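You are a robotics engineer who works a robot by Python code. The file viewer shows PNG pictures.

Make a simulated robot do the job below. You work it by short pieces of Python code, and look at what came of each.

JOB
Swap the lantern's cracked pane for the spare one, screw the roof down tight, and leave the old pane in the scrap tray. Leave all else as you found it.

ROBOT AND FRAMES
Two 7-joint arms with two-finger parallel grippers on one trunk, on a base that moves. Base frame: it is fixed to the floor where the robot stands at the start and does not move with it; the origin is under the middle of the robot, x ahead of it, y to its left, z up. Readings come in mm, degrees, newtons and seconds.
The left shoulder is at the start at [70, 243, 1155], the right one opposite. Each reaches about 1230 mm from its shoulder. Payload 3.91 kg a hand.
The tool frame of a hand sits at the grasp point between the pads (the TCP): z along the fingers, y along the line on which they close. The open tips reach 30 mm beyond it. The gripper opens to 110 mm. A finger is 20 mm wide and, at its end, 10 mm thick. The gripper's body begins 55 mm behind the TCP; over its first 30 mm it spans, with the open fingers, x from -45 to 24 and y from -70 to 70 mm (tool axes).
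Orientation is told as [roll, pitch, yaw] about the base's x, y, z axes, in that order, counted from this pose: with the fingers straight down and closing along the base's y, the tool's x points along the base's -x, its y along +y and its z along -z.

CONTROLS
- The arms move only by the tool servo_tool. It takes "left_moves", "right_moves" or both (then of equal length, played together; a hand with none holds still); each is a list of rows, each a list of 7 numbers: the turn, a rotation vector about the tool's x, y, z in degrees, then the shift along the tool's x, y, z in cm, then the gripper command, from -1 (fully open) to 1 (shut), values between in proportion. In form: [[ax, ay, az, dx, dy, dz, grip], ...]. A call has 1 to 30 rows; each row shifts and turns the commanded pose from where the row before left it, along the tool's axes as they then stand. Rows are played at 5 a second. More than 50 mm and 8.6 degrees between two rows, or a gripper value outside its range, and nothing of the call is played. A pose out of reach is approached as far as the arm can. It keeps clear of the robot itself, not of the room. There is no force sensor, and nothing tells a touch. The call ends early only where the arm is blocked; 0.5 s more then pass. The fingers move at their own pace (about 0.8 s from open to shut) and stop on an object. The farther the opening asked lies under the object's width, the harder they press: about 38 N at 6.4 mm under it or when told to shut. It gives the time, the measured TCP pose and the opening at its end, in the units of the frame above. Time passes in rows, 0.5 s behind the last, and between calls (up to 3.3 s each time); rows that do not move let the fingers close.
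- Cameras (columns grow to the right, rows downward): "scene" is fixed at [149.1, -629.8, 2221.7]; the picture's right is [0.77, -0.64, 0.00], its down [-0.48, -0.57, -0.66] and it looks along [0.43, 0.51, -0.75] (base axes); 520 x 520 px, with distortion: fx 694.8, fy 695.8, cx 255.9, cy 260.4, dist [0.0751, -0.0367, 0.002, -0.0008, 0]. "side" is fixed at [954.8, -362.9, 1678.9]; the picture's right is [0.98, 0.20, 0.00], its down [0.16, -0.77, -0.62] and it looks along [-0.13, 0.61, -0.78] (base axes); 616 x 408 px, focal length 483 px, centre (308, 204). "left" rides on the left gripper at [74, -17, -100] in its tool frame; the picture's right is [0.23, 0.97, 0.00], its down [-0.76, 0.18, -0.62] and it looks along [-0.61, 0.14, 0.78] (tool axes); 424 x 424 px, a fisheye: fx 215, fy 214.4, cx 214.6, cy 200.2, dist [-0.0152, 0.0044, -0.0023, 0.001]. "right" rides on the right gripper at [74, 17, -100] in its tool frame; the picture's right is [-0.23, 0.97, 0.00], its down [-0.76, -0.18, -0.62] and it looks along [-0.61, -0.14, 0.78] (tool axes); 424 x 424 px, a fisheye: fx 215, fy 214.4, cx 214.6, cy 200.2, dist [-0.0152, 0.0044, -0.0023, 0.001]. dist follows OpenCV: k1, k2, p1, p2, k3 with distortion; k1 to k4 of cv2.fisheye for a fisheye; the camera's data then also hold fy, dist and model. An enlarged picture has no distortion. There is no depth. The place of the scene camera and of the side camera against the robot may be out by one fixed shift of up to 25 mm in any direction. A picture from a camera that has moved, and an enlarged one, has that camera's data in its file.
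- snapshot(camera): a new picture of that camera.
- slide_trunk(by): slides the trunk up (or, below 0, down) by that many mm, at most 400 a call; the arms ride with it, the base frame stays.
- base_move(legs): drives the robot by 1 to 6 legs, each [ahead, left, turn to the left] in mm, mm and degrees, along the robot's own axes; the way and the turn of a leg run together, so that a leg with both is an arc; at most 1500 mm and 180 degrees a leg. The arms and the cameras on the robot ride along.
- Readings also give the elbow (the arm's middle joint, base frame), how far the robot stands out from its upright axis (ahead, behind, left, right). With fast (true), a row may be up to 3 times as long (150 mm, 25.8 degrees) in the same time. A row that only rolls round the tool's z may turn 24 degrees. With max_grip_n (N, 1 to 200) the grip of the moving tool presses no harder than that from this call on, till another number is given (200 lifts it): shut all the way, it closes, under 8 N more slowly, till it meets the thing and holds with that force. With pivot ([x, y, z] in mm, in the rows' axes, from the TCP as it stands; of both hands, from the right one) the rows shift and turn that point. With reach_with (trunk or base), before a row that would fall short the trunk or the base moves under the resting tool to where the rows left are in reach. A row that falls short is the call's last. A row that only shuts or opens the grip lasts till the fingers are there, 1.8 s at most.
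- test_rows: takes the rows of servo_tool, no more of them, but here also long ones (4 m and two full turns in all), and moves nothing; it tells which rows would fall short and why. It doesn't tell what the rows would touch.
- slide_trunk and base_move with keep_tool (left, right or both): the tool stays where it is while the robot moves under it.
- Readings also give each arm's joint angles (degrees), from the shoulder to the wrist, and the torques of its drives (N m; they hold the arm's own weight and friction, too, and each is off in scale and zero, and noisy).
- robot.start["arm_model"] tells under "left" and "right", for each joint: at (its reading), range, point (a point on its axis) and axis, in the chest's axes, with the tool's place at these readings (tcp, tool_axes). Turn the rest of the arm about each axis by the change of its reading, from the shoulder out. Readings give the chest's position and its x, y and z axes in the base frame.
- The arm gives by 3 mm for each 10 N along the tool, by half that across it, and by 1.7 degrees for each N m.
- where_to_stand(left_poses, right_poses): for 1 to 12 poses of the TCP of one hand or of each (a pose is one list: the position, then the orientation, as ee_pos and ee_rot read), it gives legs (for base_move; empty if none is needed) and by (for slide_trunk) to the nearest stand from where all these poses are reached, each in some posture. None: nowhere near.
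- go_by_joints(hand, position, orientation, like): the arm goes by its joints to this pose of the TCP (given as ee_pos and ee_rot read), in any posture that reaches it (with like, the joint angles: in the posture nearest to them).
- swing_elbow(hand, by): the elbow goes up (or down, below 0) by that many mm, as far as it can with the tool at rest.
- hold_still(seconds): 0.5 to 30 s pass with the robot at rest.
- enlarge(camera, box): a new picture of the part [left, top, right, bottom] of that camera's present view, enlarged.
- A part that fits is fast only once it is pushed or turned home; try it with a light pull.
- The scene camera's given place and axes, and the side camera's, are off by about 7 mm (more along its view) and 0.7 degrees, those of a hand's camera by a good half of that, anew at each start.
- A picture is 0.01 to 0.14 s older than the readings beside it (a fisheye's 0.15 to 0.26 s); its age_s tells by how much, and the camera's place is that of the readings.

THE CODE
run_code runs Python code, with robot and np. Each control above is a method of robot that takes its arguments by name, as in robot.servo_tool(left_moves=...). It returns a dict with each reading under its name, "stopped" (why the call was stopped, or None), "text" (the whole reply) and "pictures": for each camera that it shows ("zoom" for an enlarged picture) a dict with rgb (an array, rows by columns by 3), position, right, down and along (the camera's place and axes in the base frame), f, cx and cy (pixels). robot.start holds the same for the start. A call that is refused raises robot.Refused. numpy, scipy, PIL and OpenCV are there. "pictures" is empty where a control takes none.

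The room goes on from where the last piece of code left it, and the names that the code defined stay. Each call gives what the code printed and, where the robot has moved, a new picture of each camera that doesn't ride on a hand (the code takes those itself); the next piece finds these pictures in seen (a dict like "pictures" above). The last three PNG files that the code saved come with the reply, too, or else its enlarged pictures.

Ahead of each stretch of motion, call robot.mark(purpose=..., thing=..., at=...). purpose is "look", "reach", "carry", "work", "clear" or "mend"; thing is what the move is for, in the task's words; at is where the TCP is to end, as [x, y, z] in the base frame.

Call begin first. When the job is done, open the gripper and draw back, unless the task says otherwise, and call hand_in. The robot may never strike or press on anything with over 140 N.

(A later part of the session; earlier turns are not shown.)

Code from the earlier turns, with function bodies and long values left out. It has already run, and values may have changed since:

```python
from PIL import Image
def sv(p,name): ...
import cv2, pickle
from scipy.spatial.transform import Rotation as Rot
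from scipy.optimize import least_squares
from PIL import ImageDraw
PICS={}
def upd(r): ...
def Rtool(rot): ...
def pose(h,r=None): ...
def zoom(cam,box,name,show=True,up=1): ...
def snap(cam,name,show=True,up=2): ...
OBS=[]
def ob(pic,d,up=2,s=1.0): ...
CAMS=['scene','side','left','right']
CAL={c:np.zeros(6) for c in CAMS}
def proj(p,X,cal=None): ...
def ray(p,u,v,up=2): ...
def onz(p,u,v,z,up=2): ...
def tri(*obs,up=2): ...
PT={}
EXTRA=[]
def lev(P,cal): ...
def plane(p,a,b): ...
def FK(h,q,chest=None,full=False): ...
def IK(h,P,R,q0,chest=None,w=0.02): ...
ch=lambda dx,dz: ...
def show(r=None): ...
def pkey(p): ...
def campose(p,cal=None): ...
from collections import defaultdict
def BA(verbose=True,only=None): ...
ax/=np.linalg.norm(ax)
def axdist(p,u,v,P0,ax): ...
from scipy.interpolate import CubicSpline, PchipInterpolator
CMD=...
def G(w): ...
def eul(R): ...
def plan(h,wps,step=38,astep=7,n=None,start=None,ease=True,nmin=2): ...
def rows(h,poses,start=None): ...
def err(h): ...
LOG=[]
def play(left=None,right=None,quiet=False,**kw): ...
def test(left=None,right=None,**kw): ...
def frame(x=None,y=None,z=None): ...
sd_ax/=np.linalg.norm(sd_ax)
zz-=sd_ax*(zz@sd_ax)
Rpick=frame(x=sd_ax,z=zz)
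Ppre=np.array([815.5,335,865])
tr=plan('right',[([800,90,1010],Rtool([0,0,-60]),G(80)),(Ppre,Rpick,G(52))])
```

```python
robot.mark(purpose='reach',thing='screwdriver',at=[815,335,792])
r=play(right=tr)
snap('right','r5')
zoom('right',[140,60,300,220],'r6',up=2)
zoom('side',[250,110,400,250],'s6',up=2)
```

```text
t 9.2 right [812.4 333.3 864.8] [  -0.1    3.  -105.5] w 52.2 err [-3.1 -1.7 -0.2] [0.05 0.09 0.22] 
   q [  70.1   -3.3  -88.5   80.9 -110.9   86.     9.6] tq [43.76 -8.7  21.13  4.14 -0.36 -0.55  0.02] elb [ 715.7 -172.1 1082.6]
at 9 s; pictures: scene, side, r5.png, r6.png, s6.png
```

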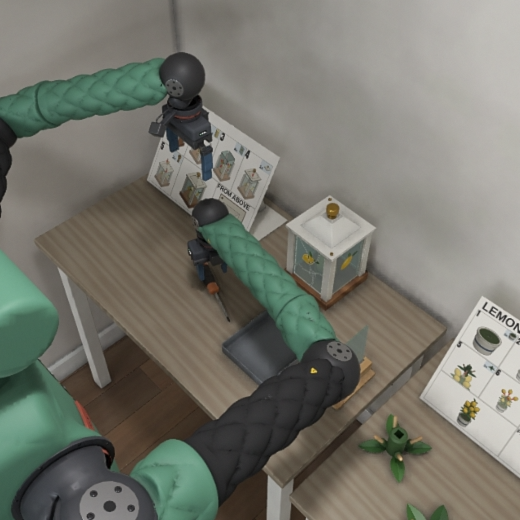

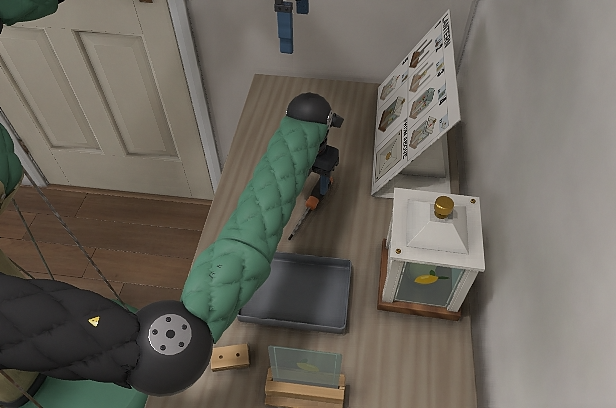

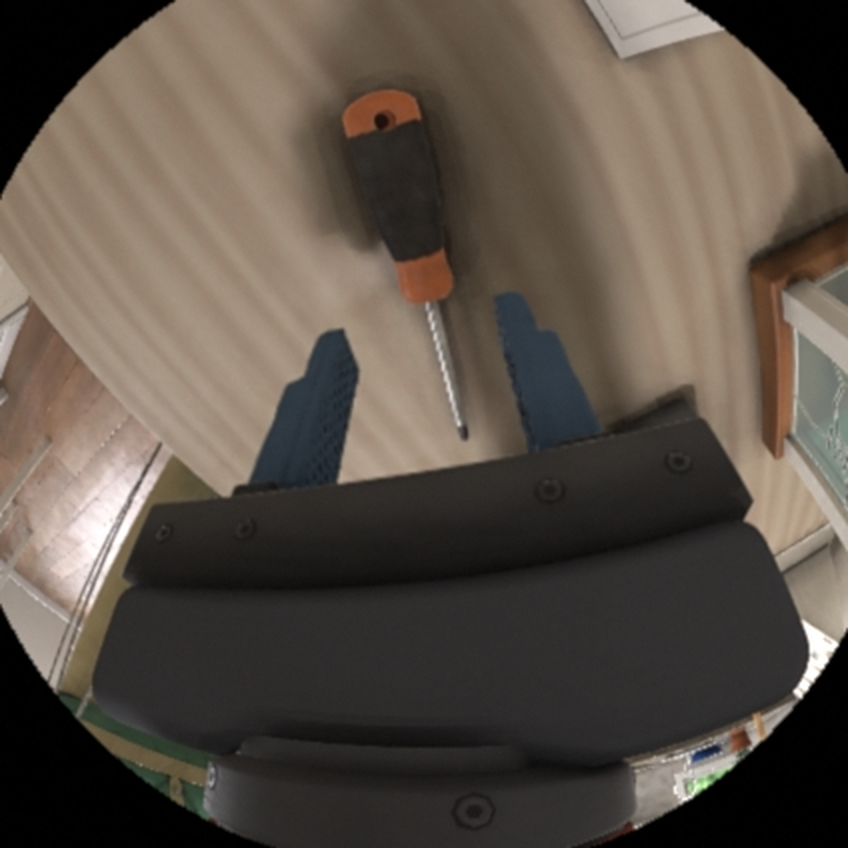

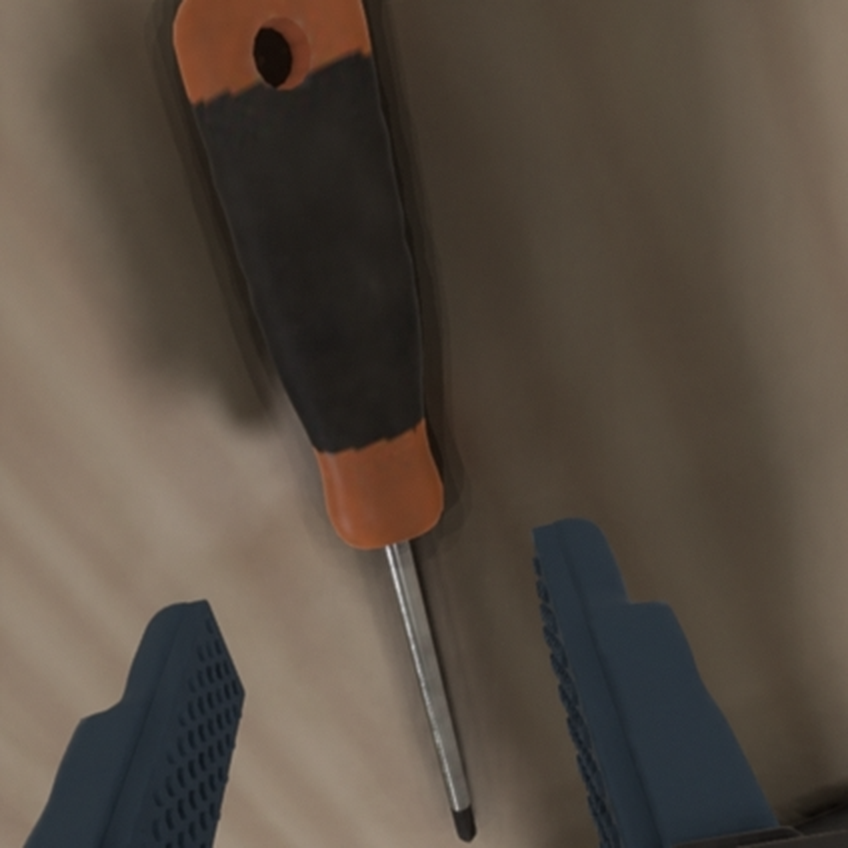

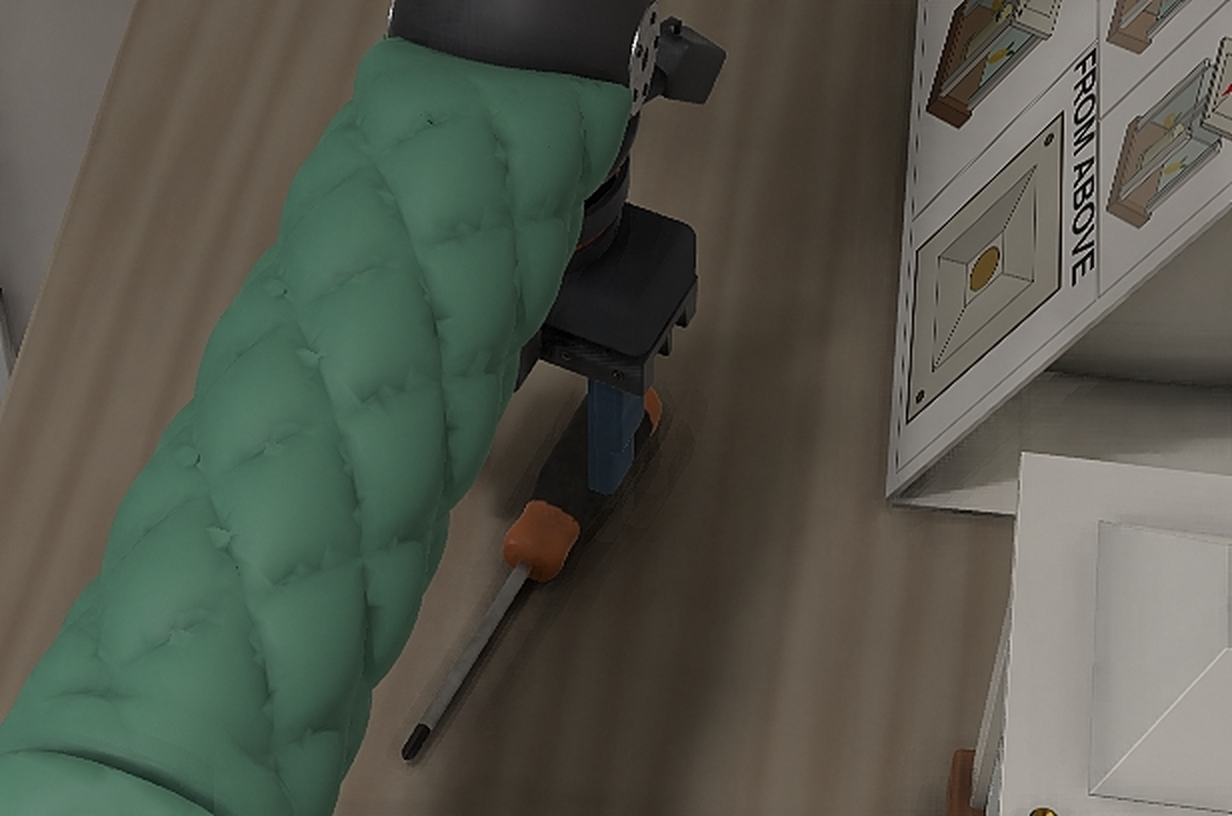

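```python
ob('r6',dict(sdh=(281,53),sdb=(463,810),sdtip=(469,842)),s=1.5); ob('r5',dict(card=(622,57)))
FING=[('r6',1,-1,207,600),('r6',-1,-1,244,693),('r6',1,1,535,529),('r1',1,1,231,447),('r1',-1,1,232,547),('l1',1,-1,178,317),('l1',-1,-1,183,455),('l4',1,-1,146,473)]
def toolproj(pic,Xt,cal=None):
    p=PICS[pic]; h=p['cam']; P,R=pose(h,p['st'])
    c={h:(cal or CAL)[h]}
    return proj(p,P+np.asarray(Xt)@R.T,c)
def toolray(pic,u,v,up=2):
    p=PICS[pic]; h=p['cam']; P,R=pose(h,p['st']); k=pkey(p); sv_=CAL.pop(k,None)
    C,d=ray(pic,u,v,up)
    if sv_ is not None: CAL[k]=sv_
    return R.T@(C-P),R.T@d
for pic,sx,sy,u,v in FING:
    h=PICS[pic]['cam']; w=PICS[pic]['st'][h+'_width']
    C,d=toolray(pic,u,v)
    print(pic,sx,sy,w,C,C+d*(30-C[2])/d[2])
BA(only=['sd','card','rf'])
for pic,sx,sy,u,v in FING:
    h=PICS[pic]['cam']; w=PICS[pic]['st'][h+'_width']
    C,d=toolray(pic,u,v)
    print(pic,sx,sy,w,C,C+d*(30-C[2])/d[2])
```

```text
r6 1 -1 52.2 [  75.21   18.62 -103.78] [ 10.44 -28.28  30.  ]
r6 -1 -1 52.2 [  75.21   18.62 -103.78] [ -8.82 -28.46  30.  ]
r6 1 1 52.2 [  75.21   18.62 -103.78] [10.49 26.56 30.  ]
r1 1 1 110.3 [  73.22   15.52 -104.4 ] [ 8.05 52.69 30.  ]
r1 -1 1 110.3 [  73.22   15.52 -104.4 ] [-10.74  52.8   30.  ]
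l1 1 -1 110.0 [ 73.44 -14.02 -99.91] [ 10.56 -57.18  30.  ]
l1 -1 -1 110.0 [ 73.44 -14.02 -99.91] [ -8.69 -57.15  30.  ]
l4 1 -1 110.0 [ 74.23 -13.3  -97.68] [ 12.8  -55.74  30.  ]
cost 31.7234500066226 shift [ 3.43 -8.51 -7.84]
scene [-0.1  -0.21 -0.36  9.59  8.18  5.56] [0.15 0.15 0.16 4.59 4.81 4.64]
side [ 0.1  -0.22  0.21  0.31 12.38  0.93] [0.14 0.19 0.17 3.37 2.76 2.53]
left [-0.08  0.35  0.16  2.82  0.74  2.26] [0.18 0.23 0.18 2.23 1.9  2.06]
right [-0.02  0.18  0.11  0.44  0.82 -1.42] [0.17 0.15 0.15 1.44 1.78 1.8 ]
('left', 0.0) [-0.01 -0.02 -0.01  0.22 -0.16  0.07] 
('left', 3.8) [ 0.04  0.02  0.01 -0.12  0.4  -0.16] 
('right', 0.0) [ 0.03 -0.04 -0.03  0.49  0.21  0.25] 
('right', 3.8) [-0.02  0.03  0.04 -0.69 -0.26  0.27] 
('right', 9.2) [ 0.01 -0.01 -0.    0.05 -0.15 -0.41] 
rf01 [994.03 256.8  961.41] [1.09 1.22 2.41] s1:0.2 c1:1.0 r4:0.9 l4:1.3
rf11 [1153.52  264.41  961.38] [1.3  1.42 2.43] s1:0.3 c1:0.3
rf00 [1001.11   97.26  961.32] [1.05 1.01 2.42] s2:0.8 c1:0.7 r4:1.3
rf10 [1160.79  105.2   961.4 ] [1.24 1.21 2.43] s2:0.5 c1:0.7
sdtip [784.05 225.82 764.64] [1.12 1.19 2.55] s4:0.3 c2:0.5 l1:1.1 r1:1.2 l4:0.6 r6:1.4
sdb [787.67 240.95 767.84] [1.1  1.18 2.54] s4:0.9 c2:0.3 l1:2.0 r1:1.0 l4:0.9 s5:1.2 r6:1.5
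sdh [837.45 408.77 790.89] [1.23 1.52 2.78] s4:0.4 c2:0.6 l1:0.1 l4:0.1 s5:0.4 r6:0.3
sdj [810.93 324.25 772.07] [1.19 1.76 3.01] s4:1.2 c2:0.5 s5:0.6
card [951.65 394.87 764.63] [1.33 1.56 2.87] s4:0.8 c2:1.7 l1:0.3 r4:0.5 l4:0.5 r5:0.8
r6 1 -1 52.2 [  73.94   20.97 -102.84] [  9.79 -25.02  30.  ]
r6 -1 -1 52.2 [  73.94   20.97 -102.84] [ -9.3  -25.18  30.  ]
r6 1 1 52.2 [  73.94   20.97 -102.84] [ 9.78 29.35 30.  ]
r1 1 1 110.3 [  71.97   17.88 -103.46] [ 7.32 55.32 30.  ]
r1 -1 1 110.3 [  71.97   17.88 -103.46] [-11.34  55.43  30.  ]
l1 1 -1 110.0 [  73.51  -13.17 -101.06] [  9.93 -56.35  30.  ]
l1 -1 -1 110.0 [  73.51  -13.17 -101.06] [ -9.49 -56.29  30.  ]
l4 1 -1 110.0 [ 74.3  -12.45 -98.83] [ 12.17 -54.92  30.  ]
at 9 s; pictures: none, as the robot has not moved
```

```python
def camR(p):
    R=np.array([p['right'],p['down'],p['along']],float).T
    U,_,Vt=np.linalg.svd(R); return U@Vt
for k,p in PICS.items():
    if p['cam'] in('left','right'):
        P,R=pose(p['cam'],p['st']); print(k,R.T@(p['position']-P),np.round((R.T@camR(p)).T.ravel(),4).tolist())
def nomcam(h):
    s=1 if h=='right' else -1
    al=np.array([-0.6055,-0.1427*s,0.7829]); rt=np.array([-0.2293*s,0.9734,0]); 
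    al/=np.linalg.norm(al); rt-=al*(al@rt); rt/=np.linalg.norm(rt)
    return np.array([74,17.3*s,-100.]),np.c_[rt,np.cross(al,rt),al]
NOM={h:nomcam(h) for h in('left','right')}
def handpose(p):
    """best estimate of tool pose when the picture was taken (reading + camera data)"""
    if 'hp' not in p:
        h=p['cam']; P1,R1=pose(h,p['st']); Ct,Rt=NOM[h]
        R2=camR(p)@Rt.T; R=R1@Rot.from_rotvec(Rot.from_matrix(R1.T@R2).as_rotvec()/2).as_matrix()
        P2=np.array(p['position'])-R@Ct; p['hp']=((P1+P2)/2,R)
    return p['hp']
def toolcam(h,cal=None):
    c=(cal or CAL)[h]; Ct,Rt=NOM[h]
    return Ct+Rt@c[3:],Rt@Rot.from_rotvec(c[:3],degrees=True).as_matrix()
def hpose(p,cal=None):
    if isinstance(p,str): p=PICS[p]
    cal=cal or CAL; P,R=handpose(p); k=pkey(p)
    if k in cal:
        o=cal[k]; P=P+o[3:]; R=Rot.from_rotvec(o[:3],degrees=True).as_matrix()@R
    return P,R
def campose(p,cal=None):
    cal=cal or CAL
    if p['cam'] in('left','right'):
        P,R=hpose(p,cal); Ct,Rt=toolcam(p['cam'],cal); return P+R@Ct,R@Rt
    if 'R0' not in p: p['R0']=camR(p)
    R=p['R0']; c=cal[p['cam']]
    return np.array(p['position'],float)+R@c[3:],R@Rot.from_rotvec(c[:3],degrees=True).as_matrix()
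def toolproj(pic,Xt,cal=None):
    P,R=hpose(pic,cal); return proj(pic,P+np.asarray(Xt,float)@R.T,cal)
def toolray(pic,u,v,up=2):
    P,R=hpose(pic); C,d=ray(pic,u,v,up); return R.T@(C-P),R.T@d
def fing(P,cal):
    r=[]
    for pic,sx,sy,u,v in FING:
        h=PICS[pic]['cam']; w=PICS[pic]['st'][h+'_width']
        r+=list((toolproj(pic,[9.6*sx,sy*(w/2+0.8),30],cal)-np.array([u/2-.25,v/2-.25]))/2.0)
    return r
EXTRA.append(fing)
BA(only=['sd','card','rf','h'])
for pic,sx,sy,u,v in FING:
    h=PICS[pic]['cam']; w=PICS[pic]['st'][h+'_width']
    C,d=toolray(pic,u,v)
    print(pic,sx,sy,w,C,C+d*(30-C[2])/d[2])
```

```text
r1 [  71.83   17.4  -101.83] [-0.2253, 0.9743, 0.0008, -0.7631, -0.176, -0.6218, -0.6057, -0.1407, 0.7832]
l1 [  74.81  -16.37 -102.37] [0.2265, 0.974, -0.0001, -0.7616, 0.1771, -0.6234, -0.6072, 0.1413, 0.7819]
l2 [  74.81  -16.37 -102.37] [0.2265, 0.974, -0.0001, -0.7616, 0.1771, -0.6234, -0.6072, 0.1413, 0.7819]
r2 [  71.71   17.1  -100.41] [-0.2272, 0.9738, -0.0009, -0.7624, -0.1785, -0.622, -0.6059, -0.1406, 0.783]
l3 [  75.6   -15.64 -100.14] [0.2241, 0.9746, -0.0007, -0.7625, 0.1749, -0.6229, -0.607, 0.1402, 0.7823]
r3 [  71.71   17.1  -100.41] [-0.2272, 0.9738, -0.0009, -0.7624, -0.1785, -0.622, -0.6059, -0.1406, 0.783]
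r4 [  71.71   17.1  -100.41] [-0.2272, 0.9738, -0.0009, -0.7624, -0.1785, -0.622, -0.6059, -0.1406, 0.783]
l4 [  75.6   -15.64 -100.14] [0.2241, 0.9746, -0.0007, -0.7625, 0.1749, -0.6229, -0.607, 0.1402, 0.7823]
r5 [  73.81   20.49 -101.21] [-0.229, 0.9734, 0.0006, -0.7616, -0.1788, -0.6229, -0.6062, -0.1431, 0.7823]
r6 [  73.81   20.49 -101.21] [-0.229, 0.9734, 0.0006, -0.7616, -0.1788, -0.6229, -0.6062, -0.1431, 0.7823]
cost 33.84746274041569 shift [ 2.85 -6.68 -7.36]
scene [-0.13 -0.16 -0.38  7.54  6.88  6.  ] [0.15 0.13 0.15 4.02 4.48 3.2 ]
side [ 0.05 -0.23  0.22  0.21 10.83  1.41] [0.13 0.16 0.16 3.02 2.22 1.71]
left [-0.    0.31  0.27  3.48  2.    2.09] [0.14 0.15 0.17 0.84 0.59 1.43]
right [-0.03  0.19  0.06  1.58  1.6  -1.93] [0.15 0.12 0.12 0.49 0.52 0.97]
('left', 0.0) [-0.02 -0.04 -0.01  0.4  -0.31  0.28] 
('left', 3.8) [ 0.05  0.05  0.   -0.51  0.45 -0.4 ] 
('right', 0.0) [ 0.03 -0.04 -0.03  0.56  0.18  0.34] 
('right', 3.8) [-0.02  0.03  0.04 -0.65 -0.3   0.19] 
('right', 9.2) [ 0.01 -0.   -0.01  0.15  0.02 -0.41] 
rf01 [993.49 257.11 962.  ] [0.94 0.96 1.48] s1:0.2 c1:0.9 r4:0.8 l4:1.0
rf11 [1152.85  264.67  961.97] [1.12 1.22 1.51] s1:0.3 c1:0.3
rf00 [1000.59   97.77  961.91] [0.96 0.9  1.5 ] s2:0.9 c1:0.7 r4:1.3
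rf10 [1160.18  105.67  962.  ] [1.12 1.15 1.51] s2:0.5 c1:0.8
h1 [720.24 -67.15 776.93] [0.96 0.87 1.71] s3:0.3 c3:0.2 r1:0.5 r3:0.1
h2 [750.35 -56.36 776.92] [0.94 0.86 1.71] s3:0.3 c3:0.2 r1:0.3 r3:0.2
sdtip [783.74 226.07 765.2 ] [0.78 0.87 1.46] s4:0.4 c2:0.7 l1:1.1 r1:1.3 l4:0.4 r6:1.3
sdb [787.31 241.17 768.44] [0.75 0.85 1.44] s4:0.8 c2:0.4 l1:2.0 r1:0.8 l4:0.9 s5:1.1 r6:1.6
sdh [836.99 408.66 791.61] [0.81 0.88 1.82] s4:0.3 c2:0.6 l1:0.0 l4:0.3 s5:0.3 r6:0.2
sdj [810.51 324.39 772.64] [0.84 1.42 2.14] s4:1.2 c2:0.5 s5:0.6
card [951.1  394.91 765.14] [1.05 1.09 1.97] s4:0.7 c2:1.7 l1:0.3 r4:0.5 l4:0.5 r5:0.7
r6 1 -1 52.2 [  73.59   18.83 -102.51] [  9.68 -26.96  30.  ]
r6 -1 -1 52.2 [  73.59   18.83 -102.51] [ -9.34 -27.1   30.  ]
r6 1 1 52.2 [  73.59   18.83 -102.51] [ 9.69 27.26 30.  ]
r1 1 1 110.3 [  73.59   18.83 -102.51] [ 9.17 55.84 30.  ]
r1 -1 1 110.3 [  73.59   18.83 -102.51] [-9.38 55.9  30.  ]
l1 1 -1 110.0 [ 72.01 -13.26 -99.61] [  9.58 -55.86  30.  ]
l1 -1 -1 110.0 [ 72.01 -13.26 -99.61] [ -9.56 -55.75  30.  ]
l4 1 -1 110.0 [ 72.01 -13.26 -99.61] [  9.73 -55.82  30.  ]
at 9 s; pictures: none, as the robot has not moved
```

```python
print(hpose('r6')[0],CMD['right'][0])
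CMD['right'][0]=hpose('r6')[0].copy()
Ppick=np.array([814.5,336.8,795.0])
tr=plan('right',[(Ppick+[0,0,35],None,None),(Ppick,None,G(46))],step=22)
tr+= [(Ppick,Rpick,1.0)]
r=play(right=tr)
zoom('right',[150,40,310,200],'r7',up=2)
snap('right','r8')
```

```text
[814.04 332.75 865.01] [815.5 335.  865. ]
t 11.5 right [812.6 337.8 796. ] [  -0.1    3.  -105.5] w 26.4 err [-1.9  1.   1. ] [0.05 0.09 0.22] 
   q [  66.7   -4.3  -91.5   76.7 -113.5   81.7    7.9] tq [ 42.83 -10.88  20.     4.34  -0.25  -0.54   0.11] elb [ 701.5 -164.3 1050.2]
at 12 s; pictures: scene, side, r7.png, r8.png
```

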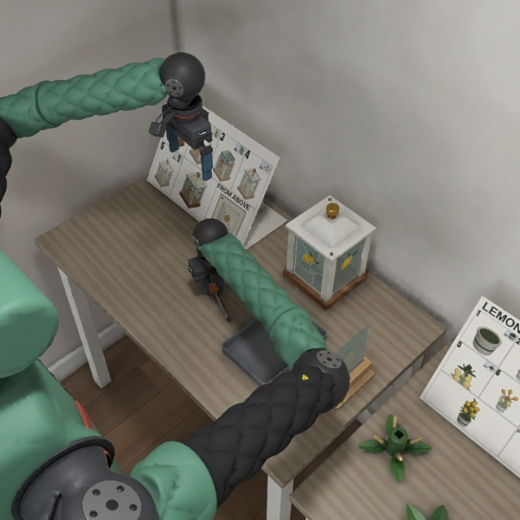

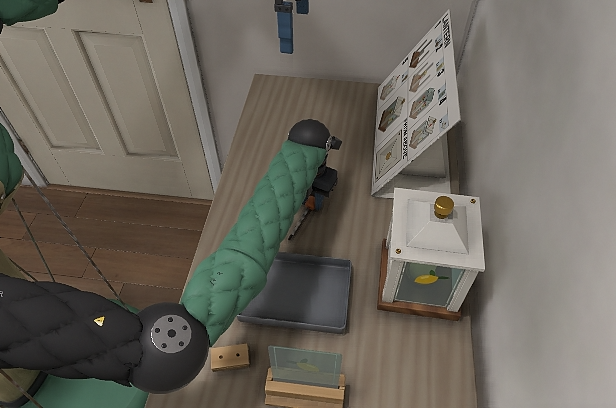

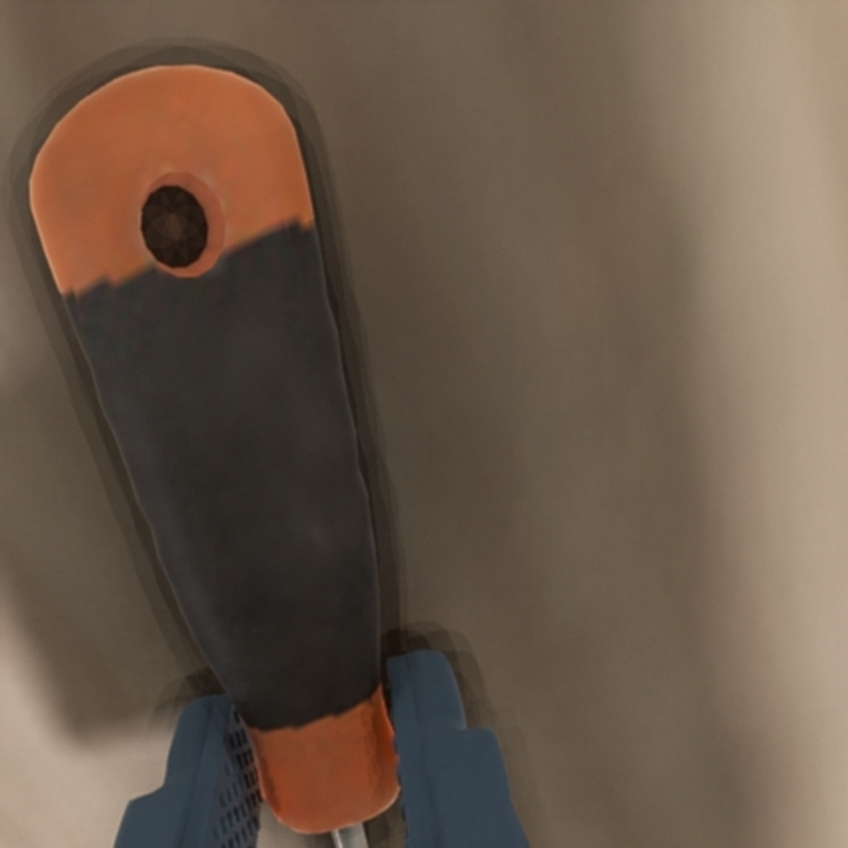

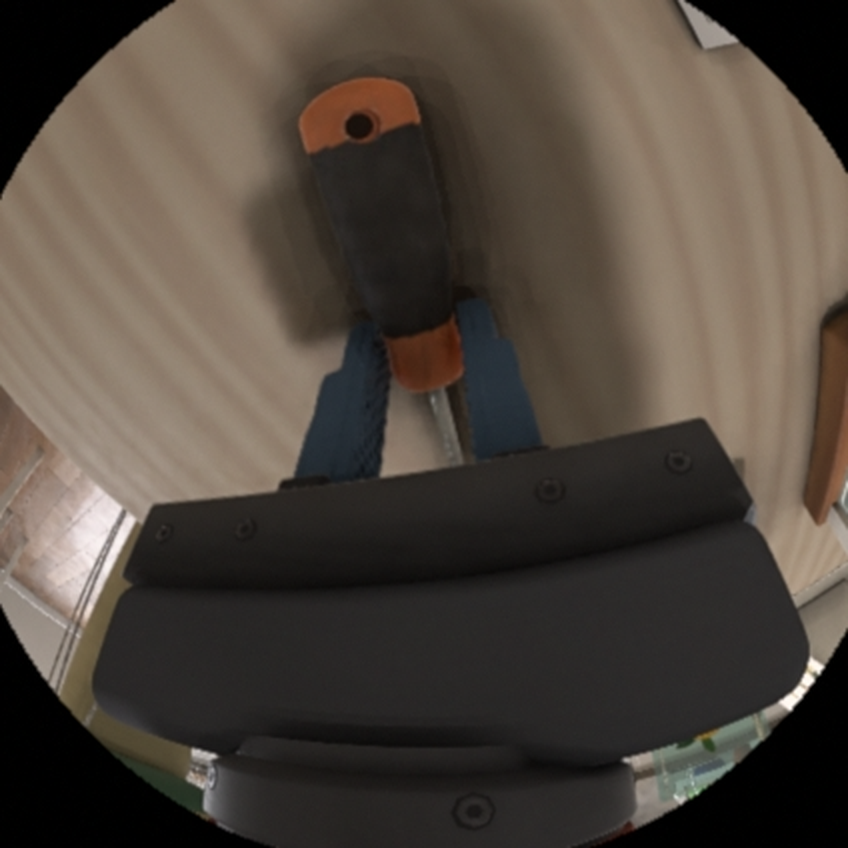

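```python
SD_PICK=(CMD['right'][0].copy(),CMD['right'][1].copy())
hd=np.array([0.2709,0.9626,0]); el=np.radians(55)
b=hd*np.cos(el)+np.array([0,0,np.sin(el)]); zr=hd*np.sin(el)-np.array([0,0,np.cos(el)])
Rho_r=frame(x=b,z=zr); Pho_r=np.array([757,249,1085.])
Rho_l=frame(y=zr,z=-b); print(eul(Rho_r),eul(Rho_l))
axp=lambda t:Pho_r+21.7*zr+(t-116)*b
tr=plan('right',[(Ppick+[0,0,50],None,None),(Pho_r,Rho_r,None)],step=30,astep=6)
tl=plan('left',[(axp(262),Rho_l,G(62))],n=len(tr))
print(axp(262))
test(left=tl,right=tr)
robot.mark(purpose='carry',thing='screwdriver',at=Pho_r.tolist())
r=play(left=tl,right=tr)
snap('right','r9');snap('left','l5')
```

```text
[   0.     55.   -105.72] [-35.     0.   -15.72]
[ 784.5   346.72 1192.15]
13 every row is in reach
t 15.6 left [ 782.   346.  1193.1] [-35.1  -0.2 -15.8] w 62.3 err [-2.5  -0.72  0.95] [-0.15 -0.17 -0.08] 
   q [ 68.8  69.4 -54.6 113.7 119.9 -89.6  30.6] tq [36.33 11.78 16.02  0.12  0.86  0.68  0.49] elb [ 420.5  737.2 1211.2]
t 15.6 right [ 755.8  249.7 1086.3] [  -0.1   54.9 -106. ] w 26.4 err [-1.2  0.7  1.3] [-0.08  0.08 -0.2 ] 
   q [  62.3   18.1  -70.   117.6 -126.3   57.7   18.7] tq [39.99 -3.09 20.4   4.92 -0.67 -1.33  0.24] elb [ 679.3 -373.5 1034.1]
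at 16 s; pictures: scene, side, r9.png, l5.png
```

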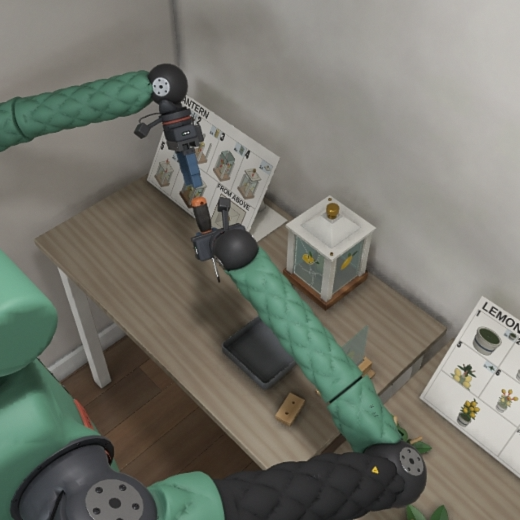

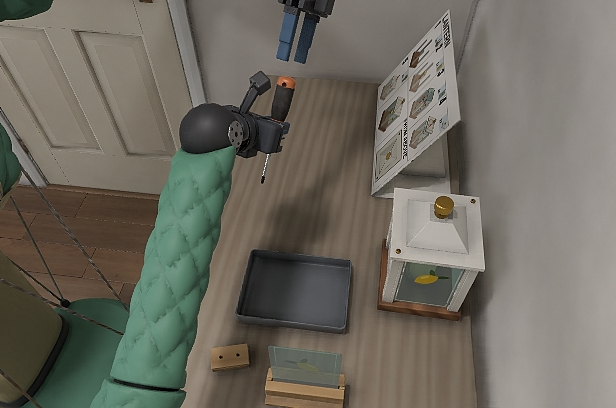

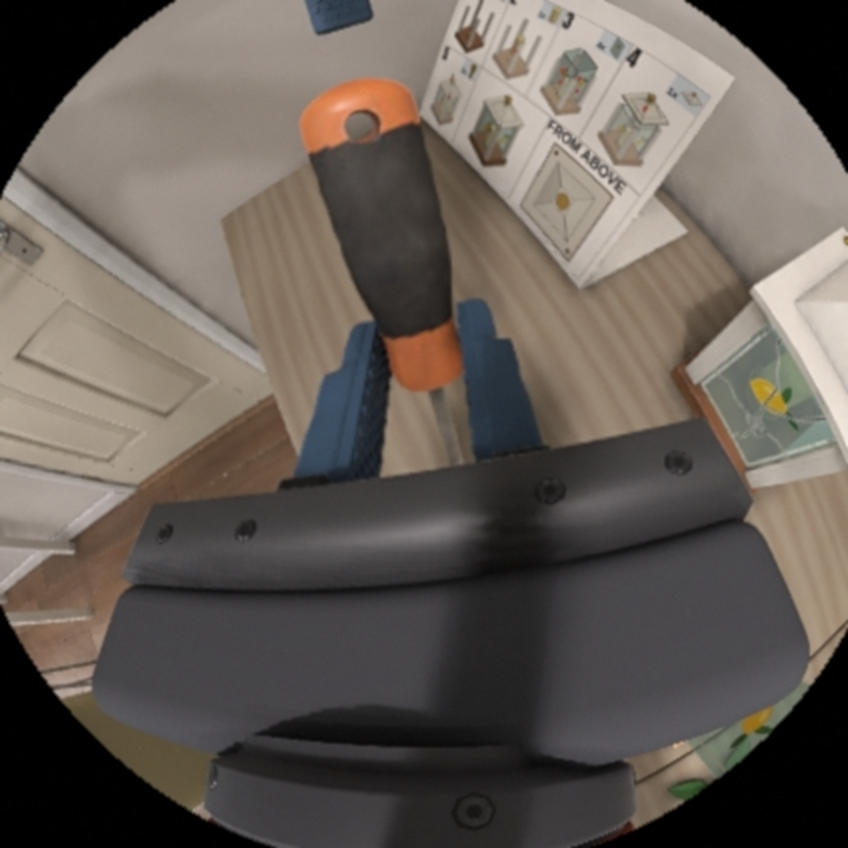

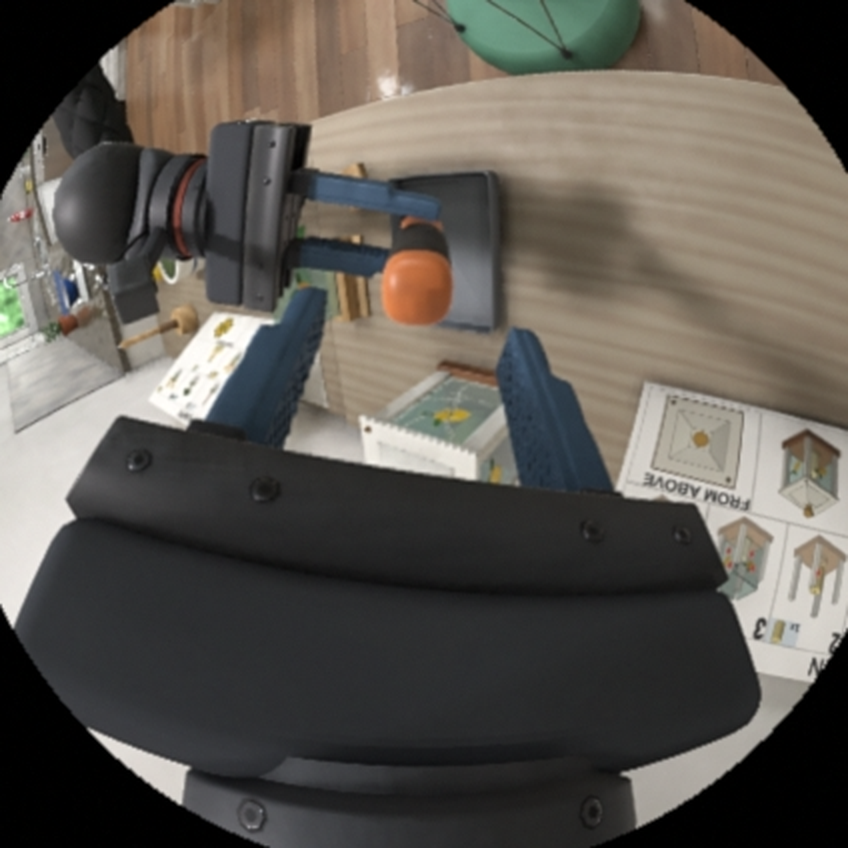

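```python
zoom('side',[190,40,410,186],'s7',up=2)
zoom('scene',[155,170,275,290],'c6',up=2)
zoom('left',[150,80,280,210],'l6',up=2)
```

```text
at 16 s; pictures: s7.png, c6.png, l6.png
```

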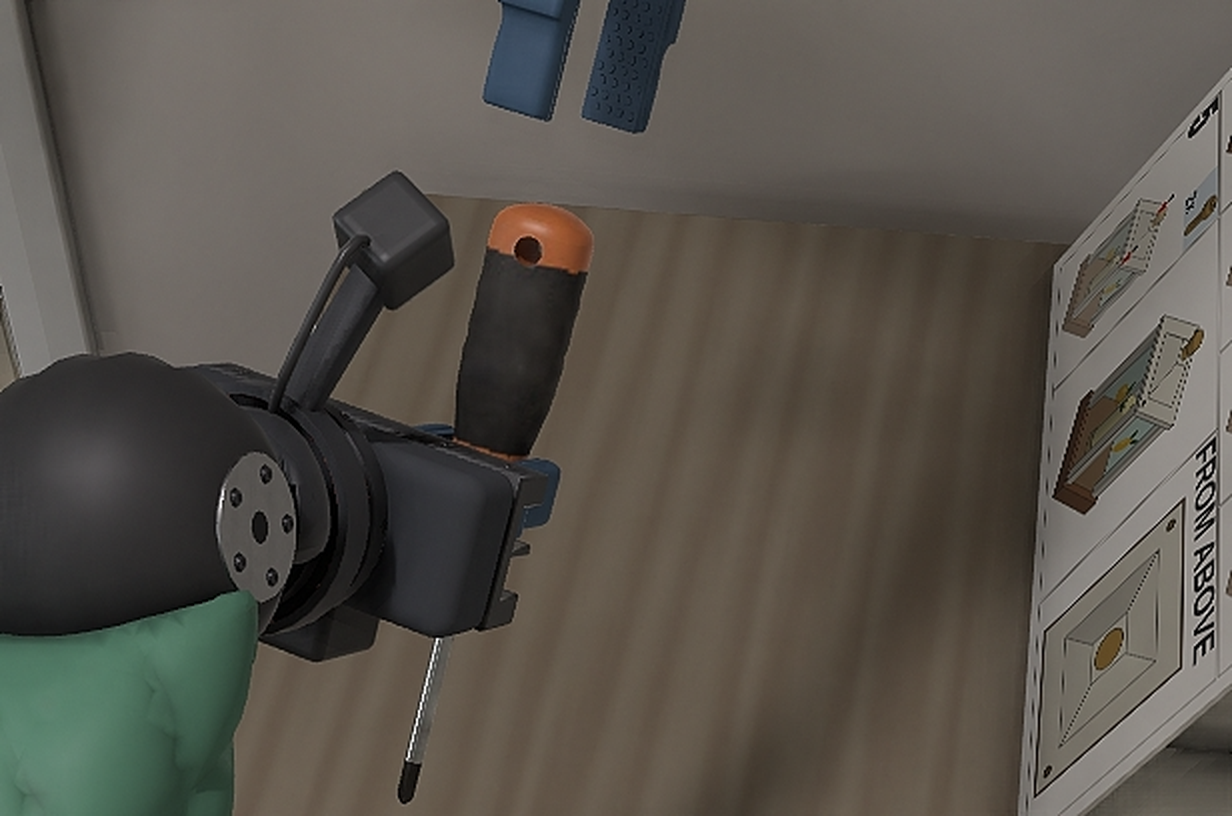

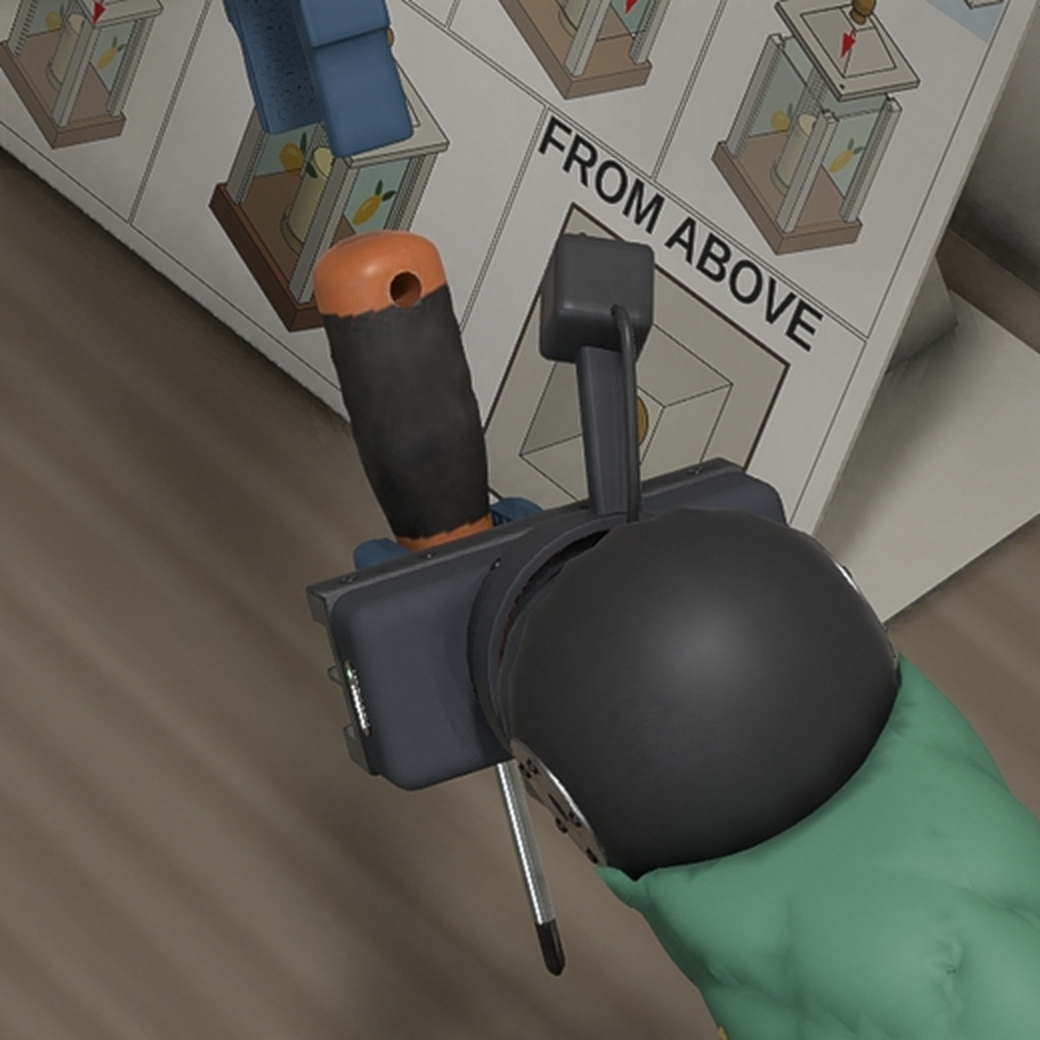

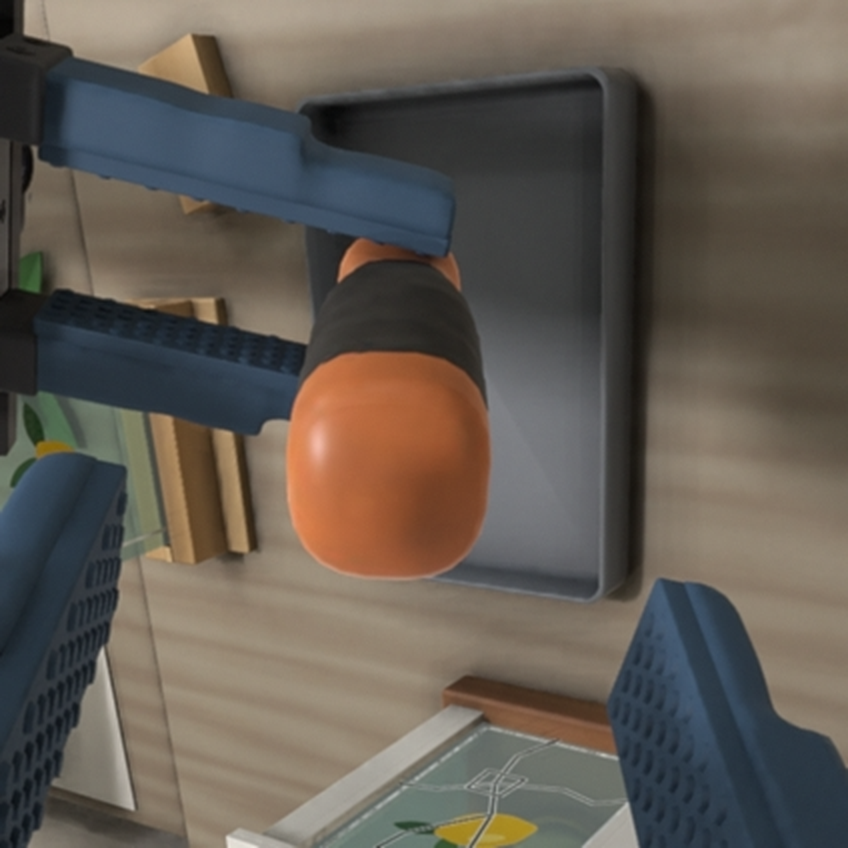

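```python
tip,e1=tri(('s7',405,802),('c6',558,974)); bd,e2=tri(('s7',411,764),('c6',546,923)); ho,e3=tri(('s7',528,250),('c6',405,289))
Pl,Rl=hpose('l6'); Pr,Rr=hpose('r9')
print('left',Pl,eul(Rl),CMD['left'][0],'right',Pr,eul(Rr),CMD['right'][0])
for n,X,e in(('tip',tip,e1),('bd',bd,e2),('hole',ho,e3)): print(n,X,e,'in left',Rl.T@(X-Pl),'in right',Rr.T@(X-Pr))
C,d=toolray('r9',361,125); print('hole in right cam',C+d*(7.0-C[2])/d[2])
def overlay(pic,pts,name,up=2,lines=None,crop=None,col=(255,0,0)):
    p=PICS[pic]; im=Image.fromarray(p['rgb']); im=im.resize((im.width*up,im.height*up),Image.LANCZOS); dr=ImageDraw.Draw(im)
    for X in pts:
        u,v=(proj(p,np.asarray(X,float))+.5)*up-.5; dr.ellipse([u-2,v-2,u+2,v+2],outline=col)
    for L in lines or []:
        q=(proj(p,np.asarray(L,float))+.5)*up-.5; dr.line([tuple(a) for a in q],fill=(0,255,0))
    if crop: im=im.crop(crop)
    im.save(name+'.png')
w=62.3
fp=[Pl+Rl@np.array([sx*9.6,sy*(w/2+0.8),30]) for sx in(1,-1) for sy in(1,-1)]
L=[[Pl+Rl@np.array([0,0,z]) for z in(0,270)]]
overlay('s7',fp,'a',lines=L); overlay('c6',fp,'b',lines=L)
for uv in[(660,579),(608,705),(126,466)]:
    C,d=toolray('l6',*uv); print(C+d*(30-C[2])/d[2])
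```

```text
left [ 782.01  346.6  1193.5 ] [-35.1   -0.28 -15.81] [ 784.5   346.72 1192.15] right [ 756.86  248.58 1086.69] [  -0.09   54.92 -105.83] [ 757.  249. 1085.]
tip [743.67 205.37 975.21] [0.29 0.29] in left [ -0.52   5.82 262.74] in right [-117.2    -0.85   27.1 ]
bd [745.32 211.65 988.71] [0.1 0.1] in left [ -0.46   3.37 247.97] in right [-102.42   -0.98   24.66]
hole [ 772.6   296.62 1141.93] [0.3 0.3] in left [ -4.31 -11.77  71.34] in right [74.23  2.05  9.59]
hole in right cam [75.2   2.61  7.  ]
[10.13 32.01 30.  ]
[-8.91 31.84 30.  ]
[ 10.06 -32.19  30.  ]
at 16 s; pictures: a.png, b.png
```

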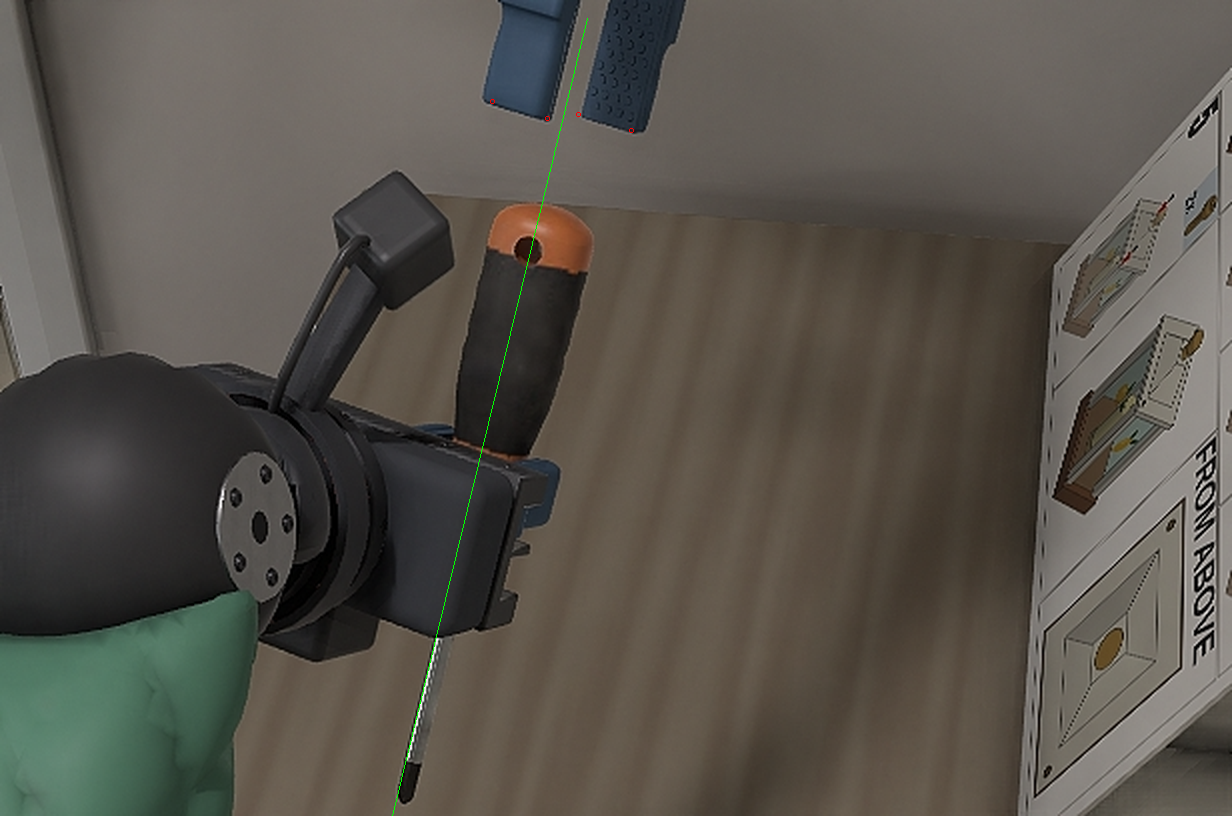

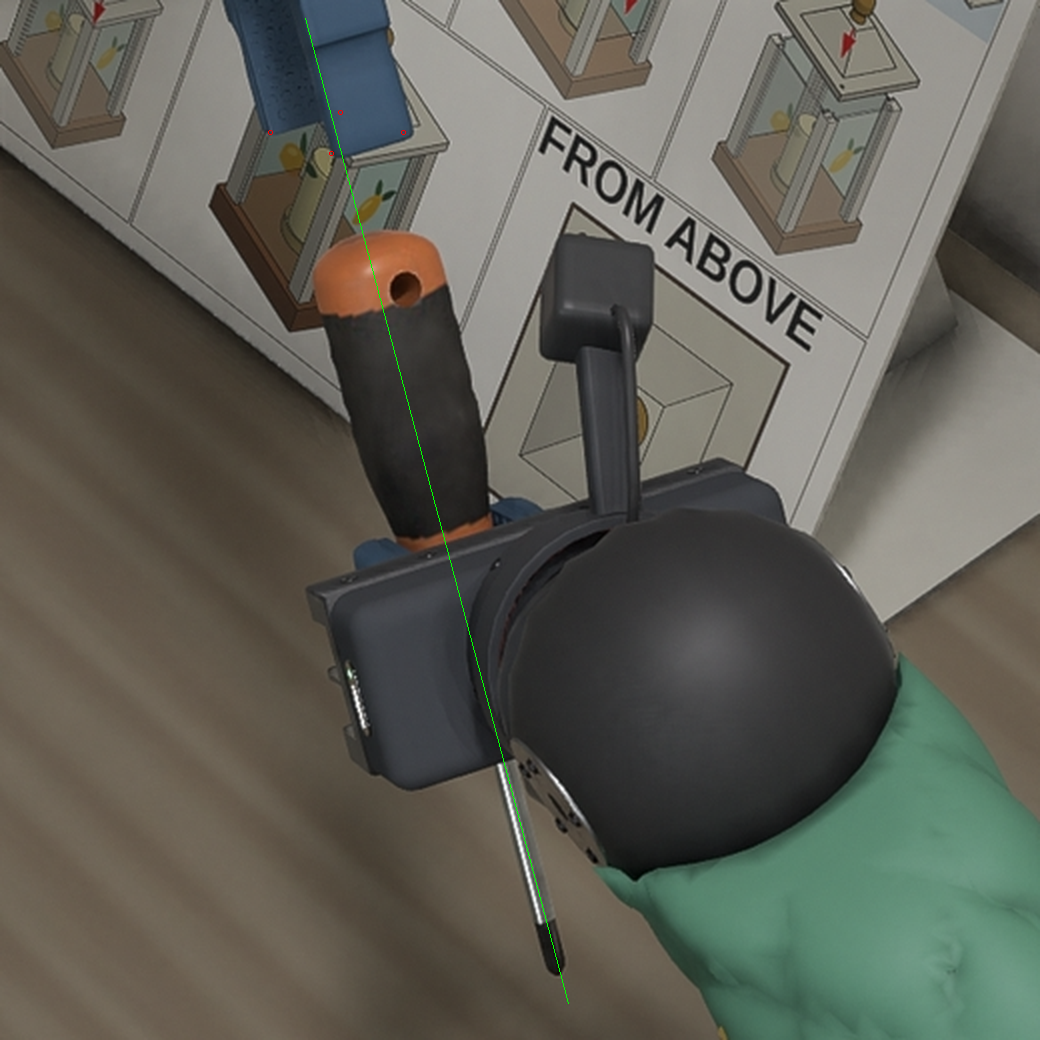

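```python
def crop(pic,cx,cy,half,name,k=4,up=2,grid=True,gain=1.0):
    """view a patch (coords in up-scaled px) with tick labels in the same coords"""
    p=PICS[pic]; a=np.clip(p['rgb'].astype(float)*gain,0,255).astype(np.uint8)
    x0,y0=cx-half,cy-half
    M=np.array([[k*up,0,k*(up*0.5-0.5-x0)],[0,k*up,k*(up*0.5-0.5-y0)]],float)
    o=cv2.warpAffine(a,M,(2*half*k,2*half*k),flags=cv2.INTER_CUBIC)
    im=Image.fromarray(o); dr=ImageDraw.Draw(im)
    if grid:
        st=10 if half<=80 else 20 if half<=160 else 50
        for x in range(int(np.ceil(x0/st)*st),x0+2*half,st):
            dr.line([((x-x0)*k,0),((x-x0)*k,6)],fill=(255,255,0)); dr.text(((x-x0)*k-8,8),str(x),fill=(255,255,0))
        for y in range(int(np.ceil(y0/st)*st),y0+2*half,st):
            dr.line([(0,(y-y0)*k),(6,(y-y0)*k)],fill=(255,255,0)); dr.text((8,(y-y0)*k-5),str(y),fill=(255,255,0))
    if name: im.save(name+'.png')
    return im
def fitplane(pic,pts):
    D=np.array([ray(pic,*q)[1] for q in pts]); C=ray(pic,*pts[0])[0]
    n=np.linalg.svd(D)[2][-1]; return n,n@C
n1,e1=fitplane('s7',[(536,260),(508,385),(441,645),(412,760),(405,797)])
n2,e2=fitplane('c6',[(385.5,299),(418,420),(507,770),(545,918),(557,968)])
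pts=[np.linalg.solve(np.array([n1,n2,Rl[:,2]]),[e1,e2,Rl[:,2]@Pl+z]) for z in(56,96,262)]
for X in pts: print(X,Rl.T@(X-Pl),Rr.T@(X-Pr))
```

```text
[ 775.89  316.41 1146.65] [-2.11  1.82 56.  ] [89.55 -0.16 23.2 ]
[ 769.57  294.67 1113.67] [-1.79  2.27 96.  ] [49.55 -0.31 23.63]
[743.36 204.46 976.79] [ -0.47   4.13 262.  ] [-116.45   -0.91   25.41]
at 16 s; pictures: none, as the robot has not moved
```

```python
axd=pts[2]-pts[0]; axd/=np.linalg.norm(axd)
CMD['left'][0]=Pl.copy(); CMD['left'][1]=Rl.copy()
Rg=frame(y=Rl[:,1],z=axd)@Rot.from_rotvec([0,0,-9],degrees=True).as_matrix()
Pg=pts[1].copy()
tl=plan('left',[(Pg-axd*65,Rg,G(56)),(Pg,None,G(48))],step=22,astep=5)
test(left=tl)
robot.mark(purpose='reach',thing='screwdriver',at=Pg.tolist())
r=play(left=tl)
zoom('side',[190,40,410,186],'s8',up=2)
zoom('scene',[155,170,275,290],'c7',up=2)
snap('right','r10')
```

```text
7 every row is in reach
t 17.7 left [ 769.2  294.7 1114. ] [-34.1   5.6  -8.6] w 47.8 err [-0.37  0.03  0.33] [0.08 0.43 0.03] 
   q [ 64.1  67.3 -58.1 117.9 113.9 -83.   41.4] tq [36.4  13.65 16.02  0.8   0.95  0.68  0.54] elb [ 432.4  727.4 1184.1]
at 18 s; pictures: scene, side, s8.png, c7.png, r10.png
```

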